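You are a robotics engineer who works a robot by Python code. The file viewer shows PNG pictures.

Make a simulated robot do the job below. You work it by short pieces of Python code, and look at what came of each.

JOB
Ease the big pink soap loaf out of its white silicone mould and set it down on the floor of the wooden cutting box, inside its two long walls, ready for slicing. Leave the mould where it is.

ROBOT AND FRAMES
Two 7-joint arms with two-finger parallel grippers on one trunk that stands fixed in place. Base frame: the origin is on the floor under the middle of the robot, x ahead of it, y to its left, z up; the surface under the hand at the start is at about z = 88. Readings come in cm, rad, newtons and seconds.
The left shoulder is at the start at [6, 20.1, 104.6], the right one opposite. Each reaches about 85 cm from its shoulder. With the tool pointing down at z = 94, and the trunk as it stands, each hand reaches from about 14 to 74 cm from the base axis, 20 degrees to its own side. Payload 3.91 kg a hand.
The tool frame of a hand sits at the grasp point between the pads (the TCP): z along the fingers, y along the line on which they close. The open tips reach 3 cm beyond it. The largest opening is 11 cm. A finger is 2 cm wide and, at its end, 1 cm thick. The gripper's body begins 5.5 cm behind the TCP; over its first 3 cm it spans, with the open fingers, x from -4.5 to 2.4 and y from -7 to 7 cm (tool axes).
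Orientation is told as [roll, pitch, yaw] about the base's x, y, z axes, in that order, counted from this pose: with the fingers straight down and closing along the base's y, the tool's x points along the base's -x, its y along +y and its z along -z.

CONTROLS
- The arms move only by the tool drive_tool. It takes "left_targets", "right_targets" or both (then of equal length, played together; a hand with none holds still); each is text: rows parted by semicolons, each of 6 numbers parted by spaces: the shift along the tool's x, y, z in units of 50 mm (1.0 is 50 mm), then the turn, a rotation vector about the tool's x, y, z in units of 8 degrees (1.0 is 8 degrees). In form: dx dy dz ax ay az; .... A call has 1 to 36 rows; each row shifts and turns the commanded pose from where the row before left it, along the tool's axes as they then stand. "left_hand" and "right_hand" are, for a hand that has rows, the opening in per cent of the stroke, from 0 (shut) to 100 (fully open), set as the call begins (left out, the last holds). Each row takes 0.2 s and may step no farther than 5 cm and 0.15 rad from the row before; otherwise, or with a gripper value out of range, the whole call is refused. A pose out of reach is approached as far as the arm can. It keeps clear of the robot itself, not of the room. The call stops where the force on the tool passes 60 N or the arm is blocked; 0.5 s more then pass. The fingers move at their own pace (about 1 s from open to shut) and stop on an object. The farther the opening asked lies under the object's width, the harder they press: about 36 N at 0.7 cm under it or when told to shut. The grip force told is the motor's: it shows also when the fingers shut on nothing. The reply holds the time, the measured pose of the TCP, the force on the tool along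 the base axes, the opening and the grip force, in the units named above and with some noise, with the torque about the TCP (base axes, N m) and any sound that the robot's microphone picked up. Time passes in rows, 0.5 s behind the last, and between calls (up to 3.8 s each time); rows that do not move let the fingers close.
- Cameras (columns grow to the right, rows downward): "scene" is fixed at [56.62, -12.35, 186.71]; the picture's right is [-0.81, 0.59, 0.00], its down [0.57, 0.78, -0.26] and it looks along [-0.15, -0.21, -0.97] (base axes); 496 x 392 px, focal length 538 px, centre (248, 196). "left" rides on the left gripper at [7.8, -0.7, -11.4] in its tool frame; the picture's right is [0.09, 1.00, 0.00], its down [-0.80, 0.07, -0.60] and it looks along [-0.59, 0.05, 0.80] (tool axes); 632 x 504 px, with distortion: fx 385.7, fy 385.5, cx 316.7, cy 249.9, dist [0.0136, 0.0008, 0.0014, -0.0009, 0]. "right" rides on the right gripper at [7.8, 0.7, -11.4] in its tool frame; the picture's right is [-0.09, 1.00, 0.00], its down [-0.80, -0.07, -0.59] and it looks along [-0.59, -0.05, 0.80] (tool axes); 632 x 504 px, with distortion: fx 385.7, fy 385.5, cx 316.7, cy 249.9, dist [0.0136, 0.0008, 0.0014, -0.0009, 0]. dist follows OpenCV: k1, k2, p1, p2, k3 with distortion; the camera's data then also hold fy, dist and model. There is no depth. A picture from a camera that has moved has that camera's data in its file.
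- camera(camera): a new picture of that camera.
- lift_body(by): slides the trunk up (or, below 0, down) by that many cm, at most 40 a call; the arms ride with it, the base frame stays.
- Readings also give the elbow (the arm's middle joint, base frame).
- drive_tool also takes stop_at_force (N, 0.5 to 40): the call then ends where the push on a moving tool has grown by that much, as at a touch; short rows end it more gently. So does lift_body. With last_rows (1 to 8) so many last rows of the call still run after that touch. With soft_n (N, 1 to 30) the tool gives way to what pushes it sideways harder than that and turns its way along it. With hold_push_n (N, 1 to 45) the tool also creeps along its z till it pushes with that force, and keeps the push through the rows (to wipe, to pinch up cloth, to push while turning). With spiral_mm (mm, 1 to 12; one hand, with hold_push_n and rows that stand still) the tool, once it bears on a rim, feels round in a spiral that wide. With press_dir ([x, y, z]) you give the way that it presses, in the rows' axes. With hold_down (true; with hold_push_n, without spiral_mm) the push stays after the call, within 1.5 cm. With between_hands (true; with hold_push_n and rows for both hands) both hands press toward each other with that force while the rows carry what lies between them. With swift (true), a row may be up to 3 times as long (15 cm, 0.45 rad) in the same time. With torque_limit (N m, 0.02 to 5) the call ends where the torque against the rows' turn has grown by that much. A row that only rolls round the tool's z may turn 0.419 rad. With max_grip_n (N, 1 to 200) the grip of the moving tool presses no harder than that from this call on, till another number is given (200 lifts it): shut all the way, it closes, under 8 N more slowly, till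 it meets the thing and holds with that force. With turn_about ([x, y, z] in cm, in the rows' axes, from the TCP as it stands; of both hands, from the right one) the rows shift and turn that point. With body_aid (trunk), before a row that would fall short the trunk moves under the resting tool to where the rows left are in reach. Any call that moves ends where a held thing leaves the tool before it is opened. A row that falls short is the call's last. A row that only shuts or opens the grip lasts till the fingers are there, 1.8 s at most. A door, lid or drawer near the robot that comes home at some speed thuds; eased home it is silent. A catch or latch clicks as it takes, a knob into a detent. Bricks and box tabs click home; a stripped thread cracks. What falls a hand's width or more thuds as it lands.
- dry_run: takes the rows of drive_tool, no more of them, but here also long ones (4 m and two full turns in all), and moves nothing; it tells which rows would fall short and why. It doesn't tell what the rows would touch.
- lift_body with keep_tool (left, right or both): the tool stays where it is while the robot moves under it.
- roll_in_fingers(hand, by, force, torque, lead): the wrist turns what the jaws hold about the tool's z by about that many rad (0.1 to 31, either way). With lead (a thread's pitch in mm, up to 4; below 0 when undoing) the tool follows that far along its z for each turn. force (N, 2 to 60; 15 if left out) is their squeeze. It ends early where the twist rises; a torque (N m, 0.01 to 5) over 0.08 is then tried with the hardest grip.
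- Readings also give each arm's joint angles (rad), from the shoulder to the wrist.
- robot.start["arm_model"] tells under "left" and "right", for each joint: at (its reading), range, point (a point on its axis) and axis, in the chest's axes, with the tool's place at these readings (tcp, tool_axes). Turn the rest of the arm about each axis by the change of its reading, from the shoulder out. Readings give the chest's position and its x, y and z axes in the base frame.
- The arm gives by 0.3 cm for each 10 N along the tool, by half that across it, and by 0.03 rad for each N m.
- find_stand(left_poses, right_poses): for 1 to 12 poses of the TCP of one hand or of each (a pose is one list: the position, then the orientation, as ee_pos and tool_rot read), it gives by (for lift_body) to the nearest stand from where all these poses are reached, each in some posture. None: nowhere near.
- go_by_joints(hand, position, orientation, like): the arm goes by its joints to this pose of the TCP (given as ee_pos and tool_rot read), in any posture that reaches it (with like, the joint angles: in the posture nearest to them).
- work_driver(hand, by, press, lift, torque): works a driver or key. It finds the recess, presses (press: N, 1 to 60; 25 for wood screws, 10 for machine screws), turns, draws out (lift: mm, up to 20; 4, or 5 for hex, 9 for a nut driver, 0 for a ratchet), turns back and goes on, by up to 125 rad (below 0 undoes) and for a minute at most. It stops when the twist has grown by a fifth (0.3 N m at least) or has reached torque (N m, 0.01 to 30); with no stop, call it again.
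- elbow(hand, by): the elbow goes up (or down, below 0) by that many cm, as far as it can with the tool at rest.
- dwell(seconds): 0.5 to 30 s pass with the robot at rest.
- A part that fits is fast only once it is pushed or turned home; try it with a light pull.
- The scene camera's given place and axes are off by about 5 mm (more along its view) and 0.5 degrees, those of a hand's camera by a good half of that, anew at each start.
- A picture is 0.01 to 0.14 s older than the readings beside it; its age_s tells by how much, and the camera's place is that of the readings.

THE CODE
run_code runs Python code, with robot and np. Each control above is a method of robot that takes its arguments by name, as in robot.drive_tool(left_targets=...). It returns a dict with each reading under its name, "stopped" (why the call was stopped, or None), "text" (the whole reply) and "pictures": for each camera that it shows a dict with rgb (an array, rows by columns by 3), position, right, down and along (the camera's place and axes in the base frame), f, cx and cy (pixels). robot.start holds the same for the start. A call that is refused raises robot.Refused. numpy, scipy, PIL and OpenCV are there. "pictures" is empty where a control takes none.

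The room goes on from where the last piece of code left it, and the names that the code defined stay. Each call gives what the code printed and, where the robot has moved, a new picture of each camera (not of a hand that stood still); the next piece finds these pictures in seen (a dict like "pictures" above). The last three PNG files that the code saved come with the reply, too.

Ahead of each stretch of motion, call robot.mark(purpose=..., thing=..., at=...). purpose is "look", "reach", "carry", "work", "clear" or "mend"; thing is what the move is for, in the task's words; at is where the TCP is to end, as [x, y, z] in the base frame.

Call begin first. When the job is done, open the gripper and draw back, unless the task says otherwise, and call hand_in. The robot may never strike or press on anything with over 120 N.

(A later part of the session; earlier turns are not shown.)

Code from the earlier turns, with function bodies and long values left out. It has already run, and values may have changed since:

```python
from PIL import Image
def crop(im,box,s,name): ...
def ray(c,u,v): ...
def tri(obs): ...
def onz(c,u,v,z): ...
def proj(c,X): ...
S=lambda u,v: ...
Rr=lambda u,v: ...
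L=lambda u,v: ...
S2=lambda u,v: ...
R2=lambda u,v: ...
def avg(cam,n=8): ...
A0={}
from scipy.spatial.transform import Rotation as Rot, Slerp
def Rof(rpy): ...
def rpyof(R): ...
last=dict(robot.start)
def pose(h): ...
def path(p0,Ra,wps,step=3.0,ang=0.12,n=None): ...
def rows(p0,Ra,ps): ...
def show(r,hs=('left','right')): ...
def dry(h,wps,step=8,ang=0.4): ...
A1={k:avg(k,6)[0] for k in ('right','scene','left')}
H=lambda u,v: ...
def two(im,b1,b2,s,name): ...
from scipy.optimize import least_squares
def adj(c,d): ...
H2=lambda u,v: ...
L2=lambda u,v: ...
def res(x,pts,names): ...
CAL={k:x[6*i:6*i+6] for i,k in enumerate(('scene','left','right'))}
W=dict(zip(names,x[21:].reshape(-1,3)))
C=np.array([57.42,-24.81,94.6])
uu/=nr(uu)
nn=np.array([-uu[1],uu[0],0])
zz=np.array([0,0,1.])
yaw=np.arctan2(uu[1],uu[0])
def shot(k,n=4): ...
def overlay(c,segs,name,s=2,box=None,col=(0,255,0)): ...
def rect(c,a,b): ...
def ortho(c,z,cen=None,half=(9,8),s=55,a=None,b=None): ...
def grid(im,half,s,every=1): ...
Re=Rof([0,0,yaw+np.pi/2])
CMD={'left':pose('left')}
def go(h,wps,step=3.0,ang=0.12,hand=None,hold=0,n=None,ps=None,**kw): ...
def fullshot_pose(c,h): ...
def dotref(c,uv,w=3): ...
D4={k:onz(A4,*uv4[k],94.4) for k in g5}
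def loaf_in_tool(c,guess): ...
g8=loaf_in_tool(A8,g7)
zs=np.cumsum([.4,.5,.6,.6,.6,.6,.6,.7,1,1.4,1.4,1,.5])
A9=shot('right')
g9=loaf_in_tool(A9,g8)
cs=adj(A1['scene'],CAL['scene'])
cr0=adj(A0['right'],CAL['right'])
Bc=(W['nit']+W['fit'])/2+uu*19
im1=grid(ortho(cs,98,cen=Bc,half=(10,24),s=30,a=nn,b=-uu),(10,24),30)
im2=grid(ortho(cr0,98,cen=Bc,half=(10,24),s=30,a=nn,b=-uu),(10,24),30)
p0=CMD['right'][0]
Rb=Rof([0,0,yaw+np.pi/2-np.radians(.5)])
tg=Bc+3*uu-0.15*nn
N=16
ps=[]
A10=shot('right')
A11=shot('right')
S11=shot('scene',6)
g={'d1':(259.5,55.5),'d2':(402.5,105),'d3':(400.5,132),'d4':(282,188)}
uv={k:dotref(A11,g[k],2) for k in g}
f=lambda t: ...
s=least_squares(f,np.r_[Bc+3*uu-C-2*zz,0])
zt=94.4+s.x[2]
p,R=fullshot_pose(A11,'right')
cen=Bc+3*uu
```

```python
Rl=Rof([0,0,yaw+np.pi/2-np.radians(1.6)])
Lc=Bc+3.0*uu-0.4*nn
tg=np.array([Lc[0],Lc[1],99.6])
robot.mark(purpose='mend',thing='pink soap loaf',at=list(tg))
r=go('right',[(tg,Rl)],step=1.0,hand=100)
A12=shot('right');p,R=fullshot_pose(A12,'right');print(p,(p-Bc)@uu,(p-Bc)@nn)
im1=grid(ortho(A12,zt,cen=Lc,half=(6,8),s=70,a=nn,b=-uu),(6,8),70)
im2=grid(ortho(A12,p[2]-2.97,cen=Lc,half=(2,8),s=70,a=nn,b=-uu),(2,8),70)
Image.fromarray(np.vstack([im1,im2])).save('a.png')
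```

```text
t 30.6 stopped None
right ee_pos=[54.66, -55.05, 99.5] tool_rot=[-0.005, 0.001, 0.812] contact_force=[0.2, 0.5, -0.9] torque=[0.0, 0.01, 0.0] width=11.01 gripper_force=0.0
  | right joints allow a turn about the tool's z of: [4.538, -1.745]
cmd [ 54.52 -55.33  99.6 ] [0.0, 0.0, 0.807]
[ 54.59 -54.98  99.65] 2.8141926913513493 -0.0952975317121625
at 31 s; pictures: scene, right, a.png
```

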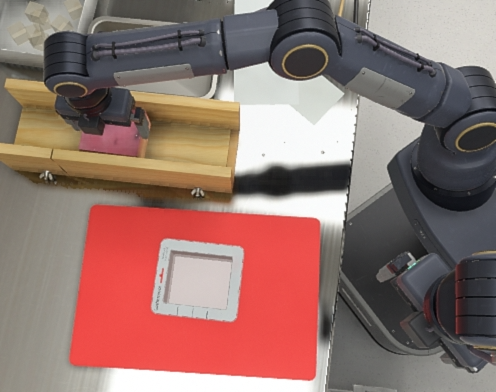

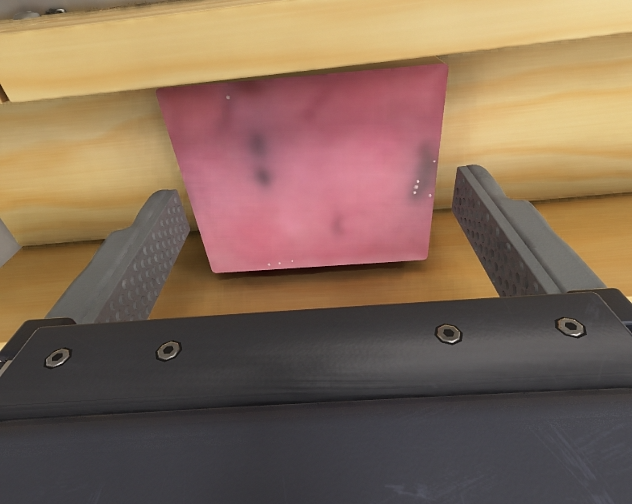

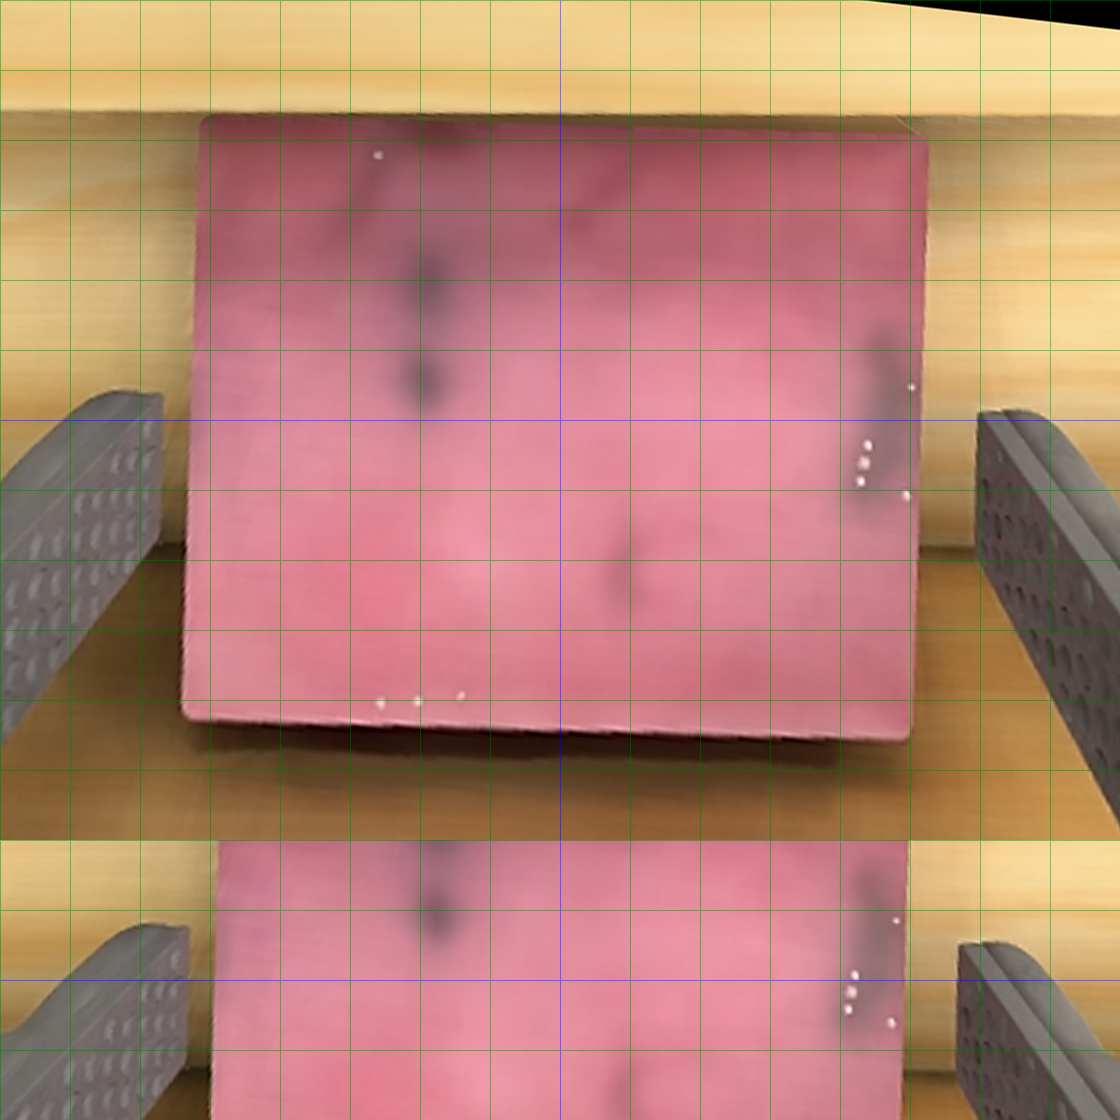

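```python
p0=CMD['right'][0]
p1=p0+0.23*uu-0.2*nn-0.3*zz;tg=p1.copy();tg[2]=95.8
robot.mark(purpose='mend',thing='pink soap loaf',at=list(tg))
r=go('right',[(p1,Rl),(tg,Rl)],step=0.45,stop_at_force=8)
if not r['stopped']:
    r=go('right',[],hand=0,hold=3)
```

```text
t 32.9 stopped None
right ee_pos=[54.73, -55.5, 95.7] tool_rot=[-0.003, -0.001, 0.804] contact_force=[-0.6, -0.7, 0.0] torque=[-0.02, 0.02, -0.01] width=11.01 gripper_force=0.1
  | right joints allow a turn about the tool's z of: [4.538, -1.745]
cmd [ 54.56 -55.63  95.8 ] [0.0, 0.0, 0.807]
t 34.1 stopped None
right ee_pos=[54.72, -55.44, 95.8] tool_rot=[0.003, 0.0, 0.805] contact_force=[-0.1, 1.5, 1.3] torque=[0.05, 0.29, 0.02] width=10.49 gripper_force=36.1
  | right joints allow a turn about the tool's z of: [4.538, -1.745]
cmd [ 54.56 -55.63  95.8 ] [0.0, 0.0, 0.807]
at 34 s; pictures: scene, right
```

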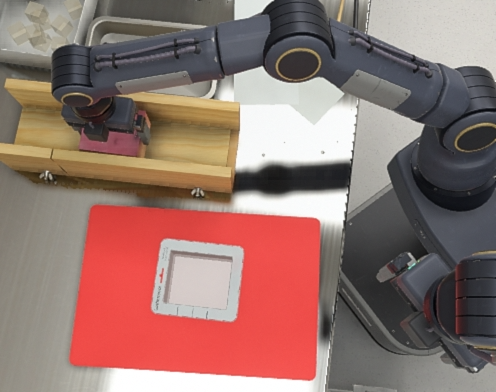

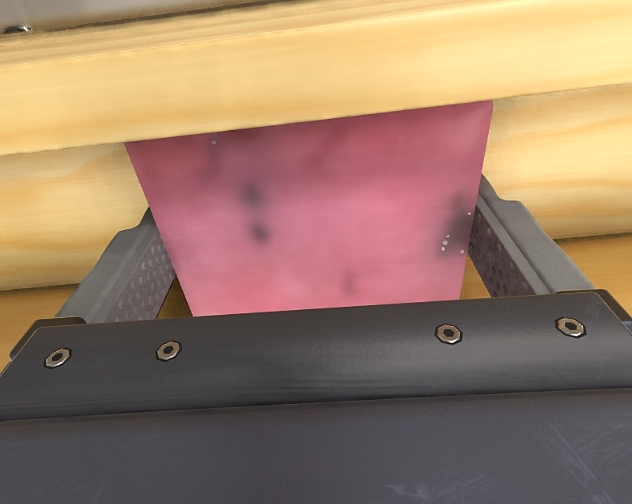

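```python
p0=CMD['right'][0];Rb=Rof([0,0,yaw+np.pi/2-np.radians(.4)])
tg=p0+0.3*nn
robot.mark(purpose='mend',thing='pink soap loaf',at=list(tg+2*zz))
r=go('right',[(p0+0.8*zz,Rl),(tg+2*zz,Rb)],step=0.45)
if not r['stopped']:
    robot.mark(purpose='carry',thing='pink soap loaf',at=list(tg))
    r=go('right',[(tg-0.3*zz,Rb)],step=0.25,stop_at_force=7)
```

```text
t 35.6 stopped None
right ee_pos=[55.02, -55.25, 97.65] tool_rot=[0.002, 0.0, 0.827] contact_force=[-0.1, -0.4, -5.5] torque=[-0.02, -0.04, 0.0] width=10.49 gripper_force=35.6
  | right joints allow a turn about the tool's z of: [4.538, -1.745]
cmd [ 54.76 -55.41  97.8 ] [0.0, 0.0, 0.828]
t 37.8 stopped None
right ee_pos=[54.92, -55.31, 95.83] tool_rot=[0.002, 0.0, 0.827] contact_force=[1.1, 0.4, 1.6] torque=[-0.2, 0.09, -0.03] width=10.47 gripper_force=36.0
  | right joints allow a turn about the tool's z of: [4.538, -1.745]
cmd [ 54.76 -55.41  95.5 ] [0.0, 0.0, 0.828]
at 38 s; pictures: scene
```

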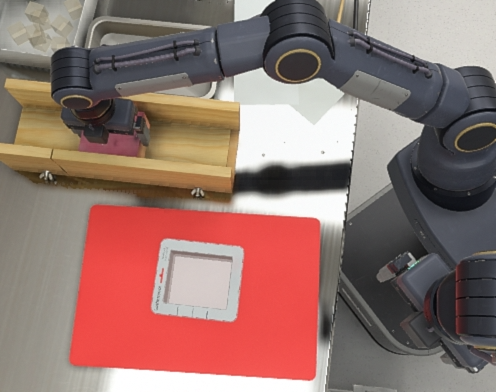

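```python
p0=CMD['right'][0]
end=p0+16*zz-9*uu
robot.mark(purpose='clear',thing='pink soap loaf',at=list(end))
ps=[(p0,Rb)]*4+[(p0+z*zz-b*uu,Rb) for z,b in [(.6,0),(1.4,0),(2.4,0),(3.6,0),(5.2,0),(7.4,.3),(10,1.5),(12.4,3.6),(14.4,6),(15.6,8),(16,9)]]
r=go('right',None,ps=ps,hand=100)
A13=shot('right');S13=shot('scene',6)
Image.fromarray(np.vstack([grid(ortho(c,zt,cen=Bc+3*uu,half=(7,10),s=50,a=nn,b=-uu),(7,10),50) for c in (A13,S13)])).save('a.png')
Image.fromarray(np.hstack([grid(ortho(c,94.6,half=(9,8),s=35),(9,8),35) for c in (adj(A0['scene'],CAL['scene']),S13)])).save('b.png')
```

```text
t 42.2 stopped None
right ee_pos=[48.18, -49.14, 111.46] tool_rot=[0.002, 0.0, 0.827] contact_force=[-0.1, -0.7, -1.3] torque=[0.01, -0.01, -0.01] width=11.0 gripper_force=0.1
  | right joints allow a turn about the tool's z of: [4.538, -1.745]
cmd [ 48.09 -49.37 111.5 ] [0.0, 0.0, 0.828]
at 42 s; pictures: scene, right, a.png, b.png
```

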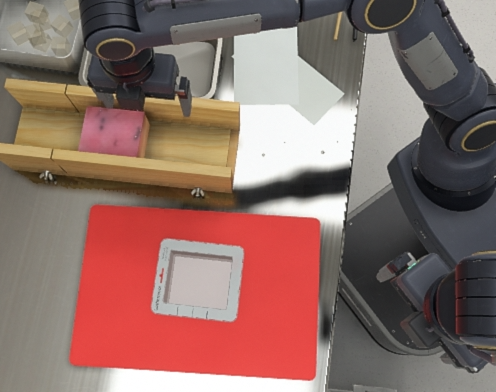

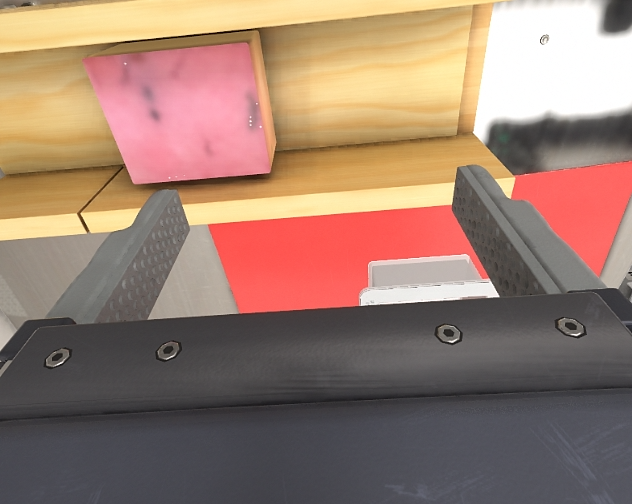

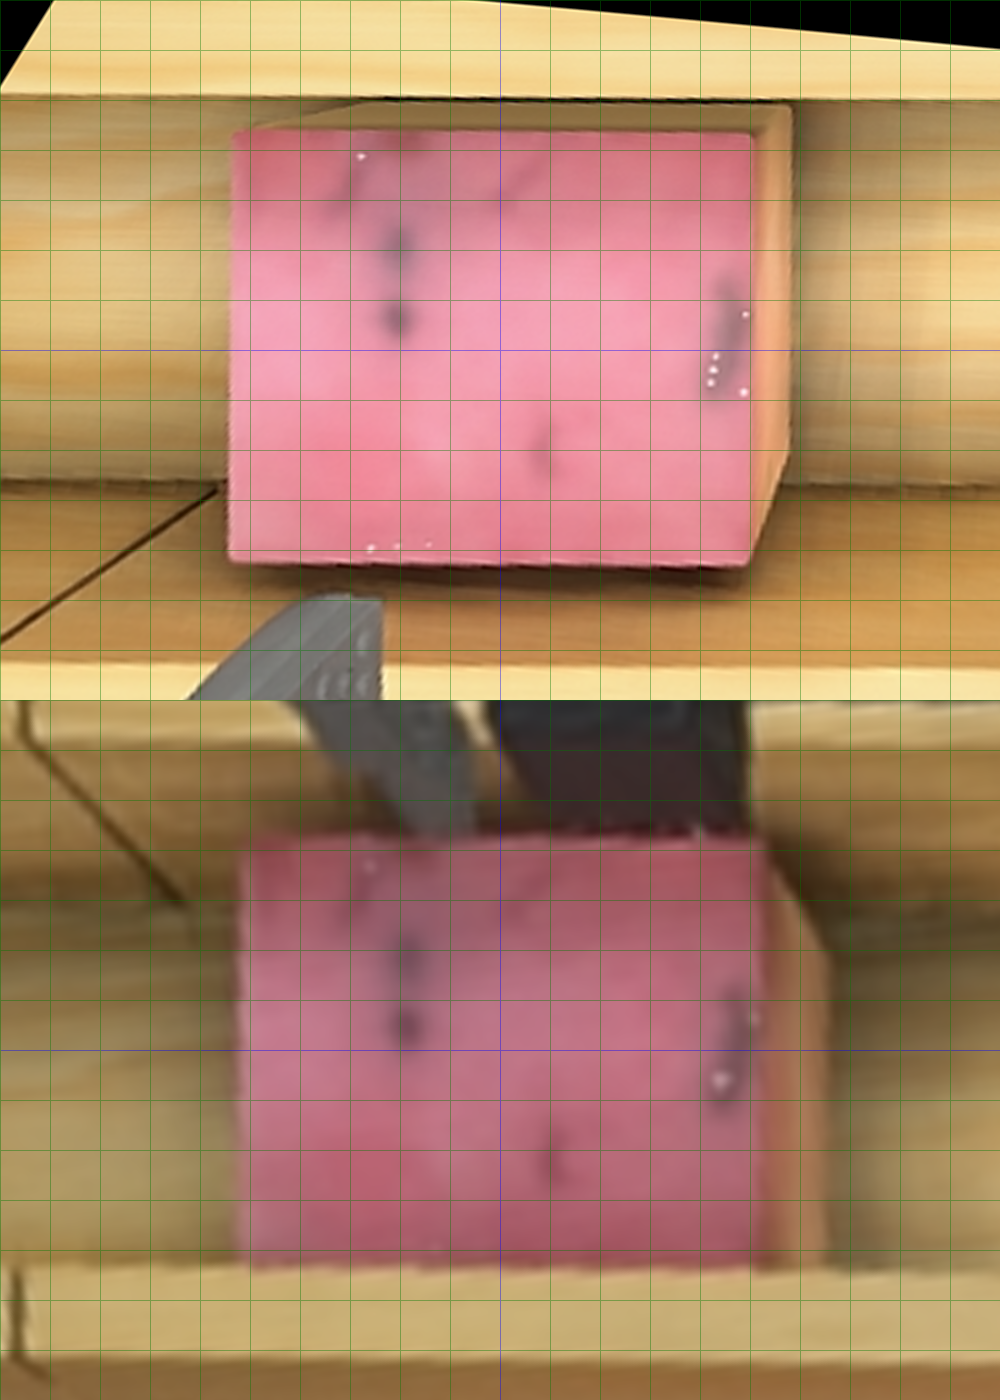

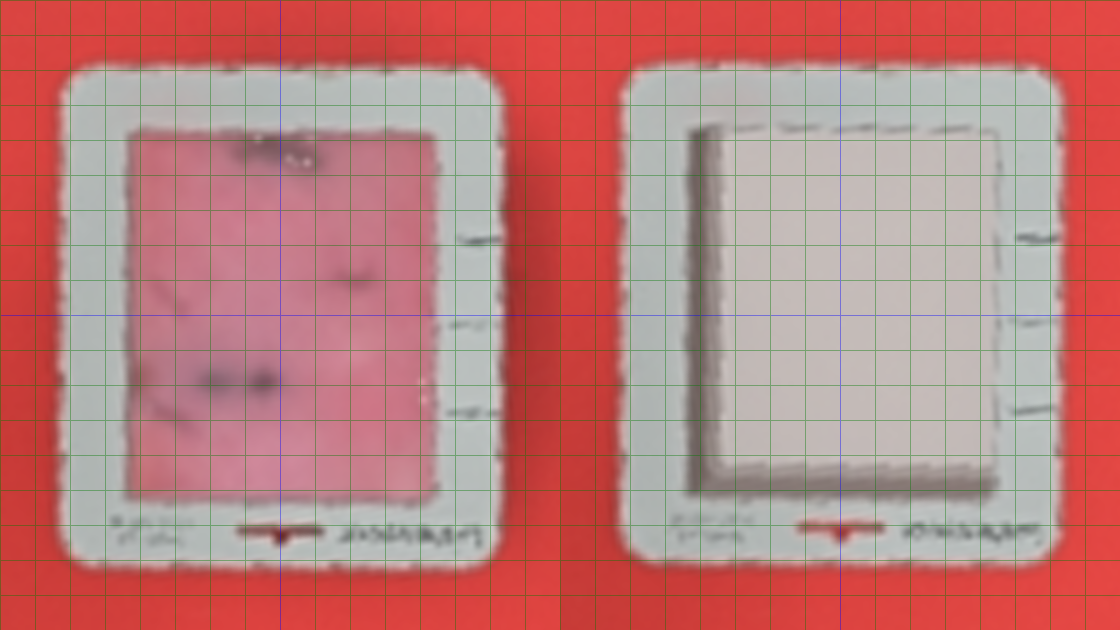

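Request:
hand_in()

```text
Handed in.
```

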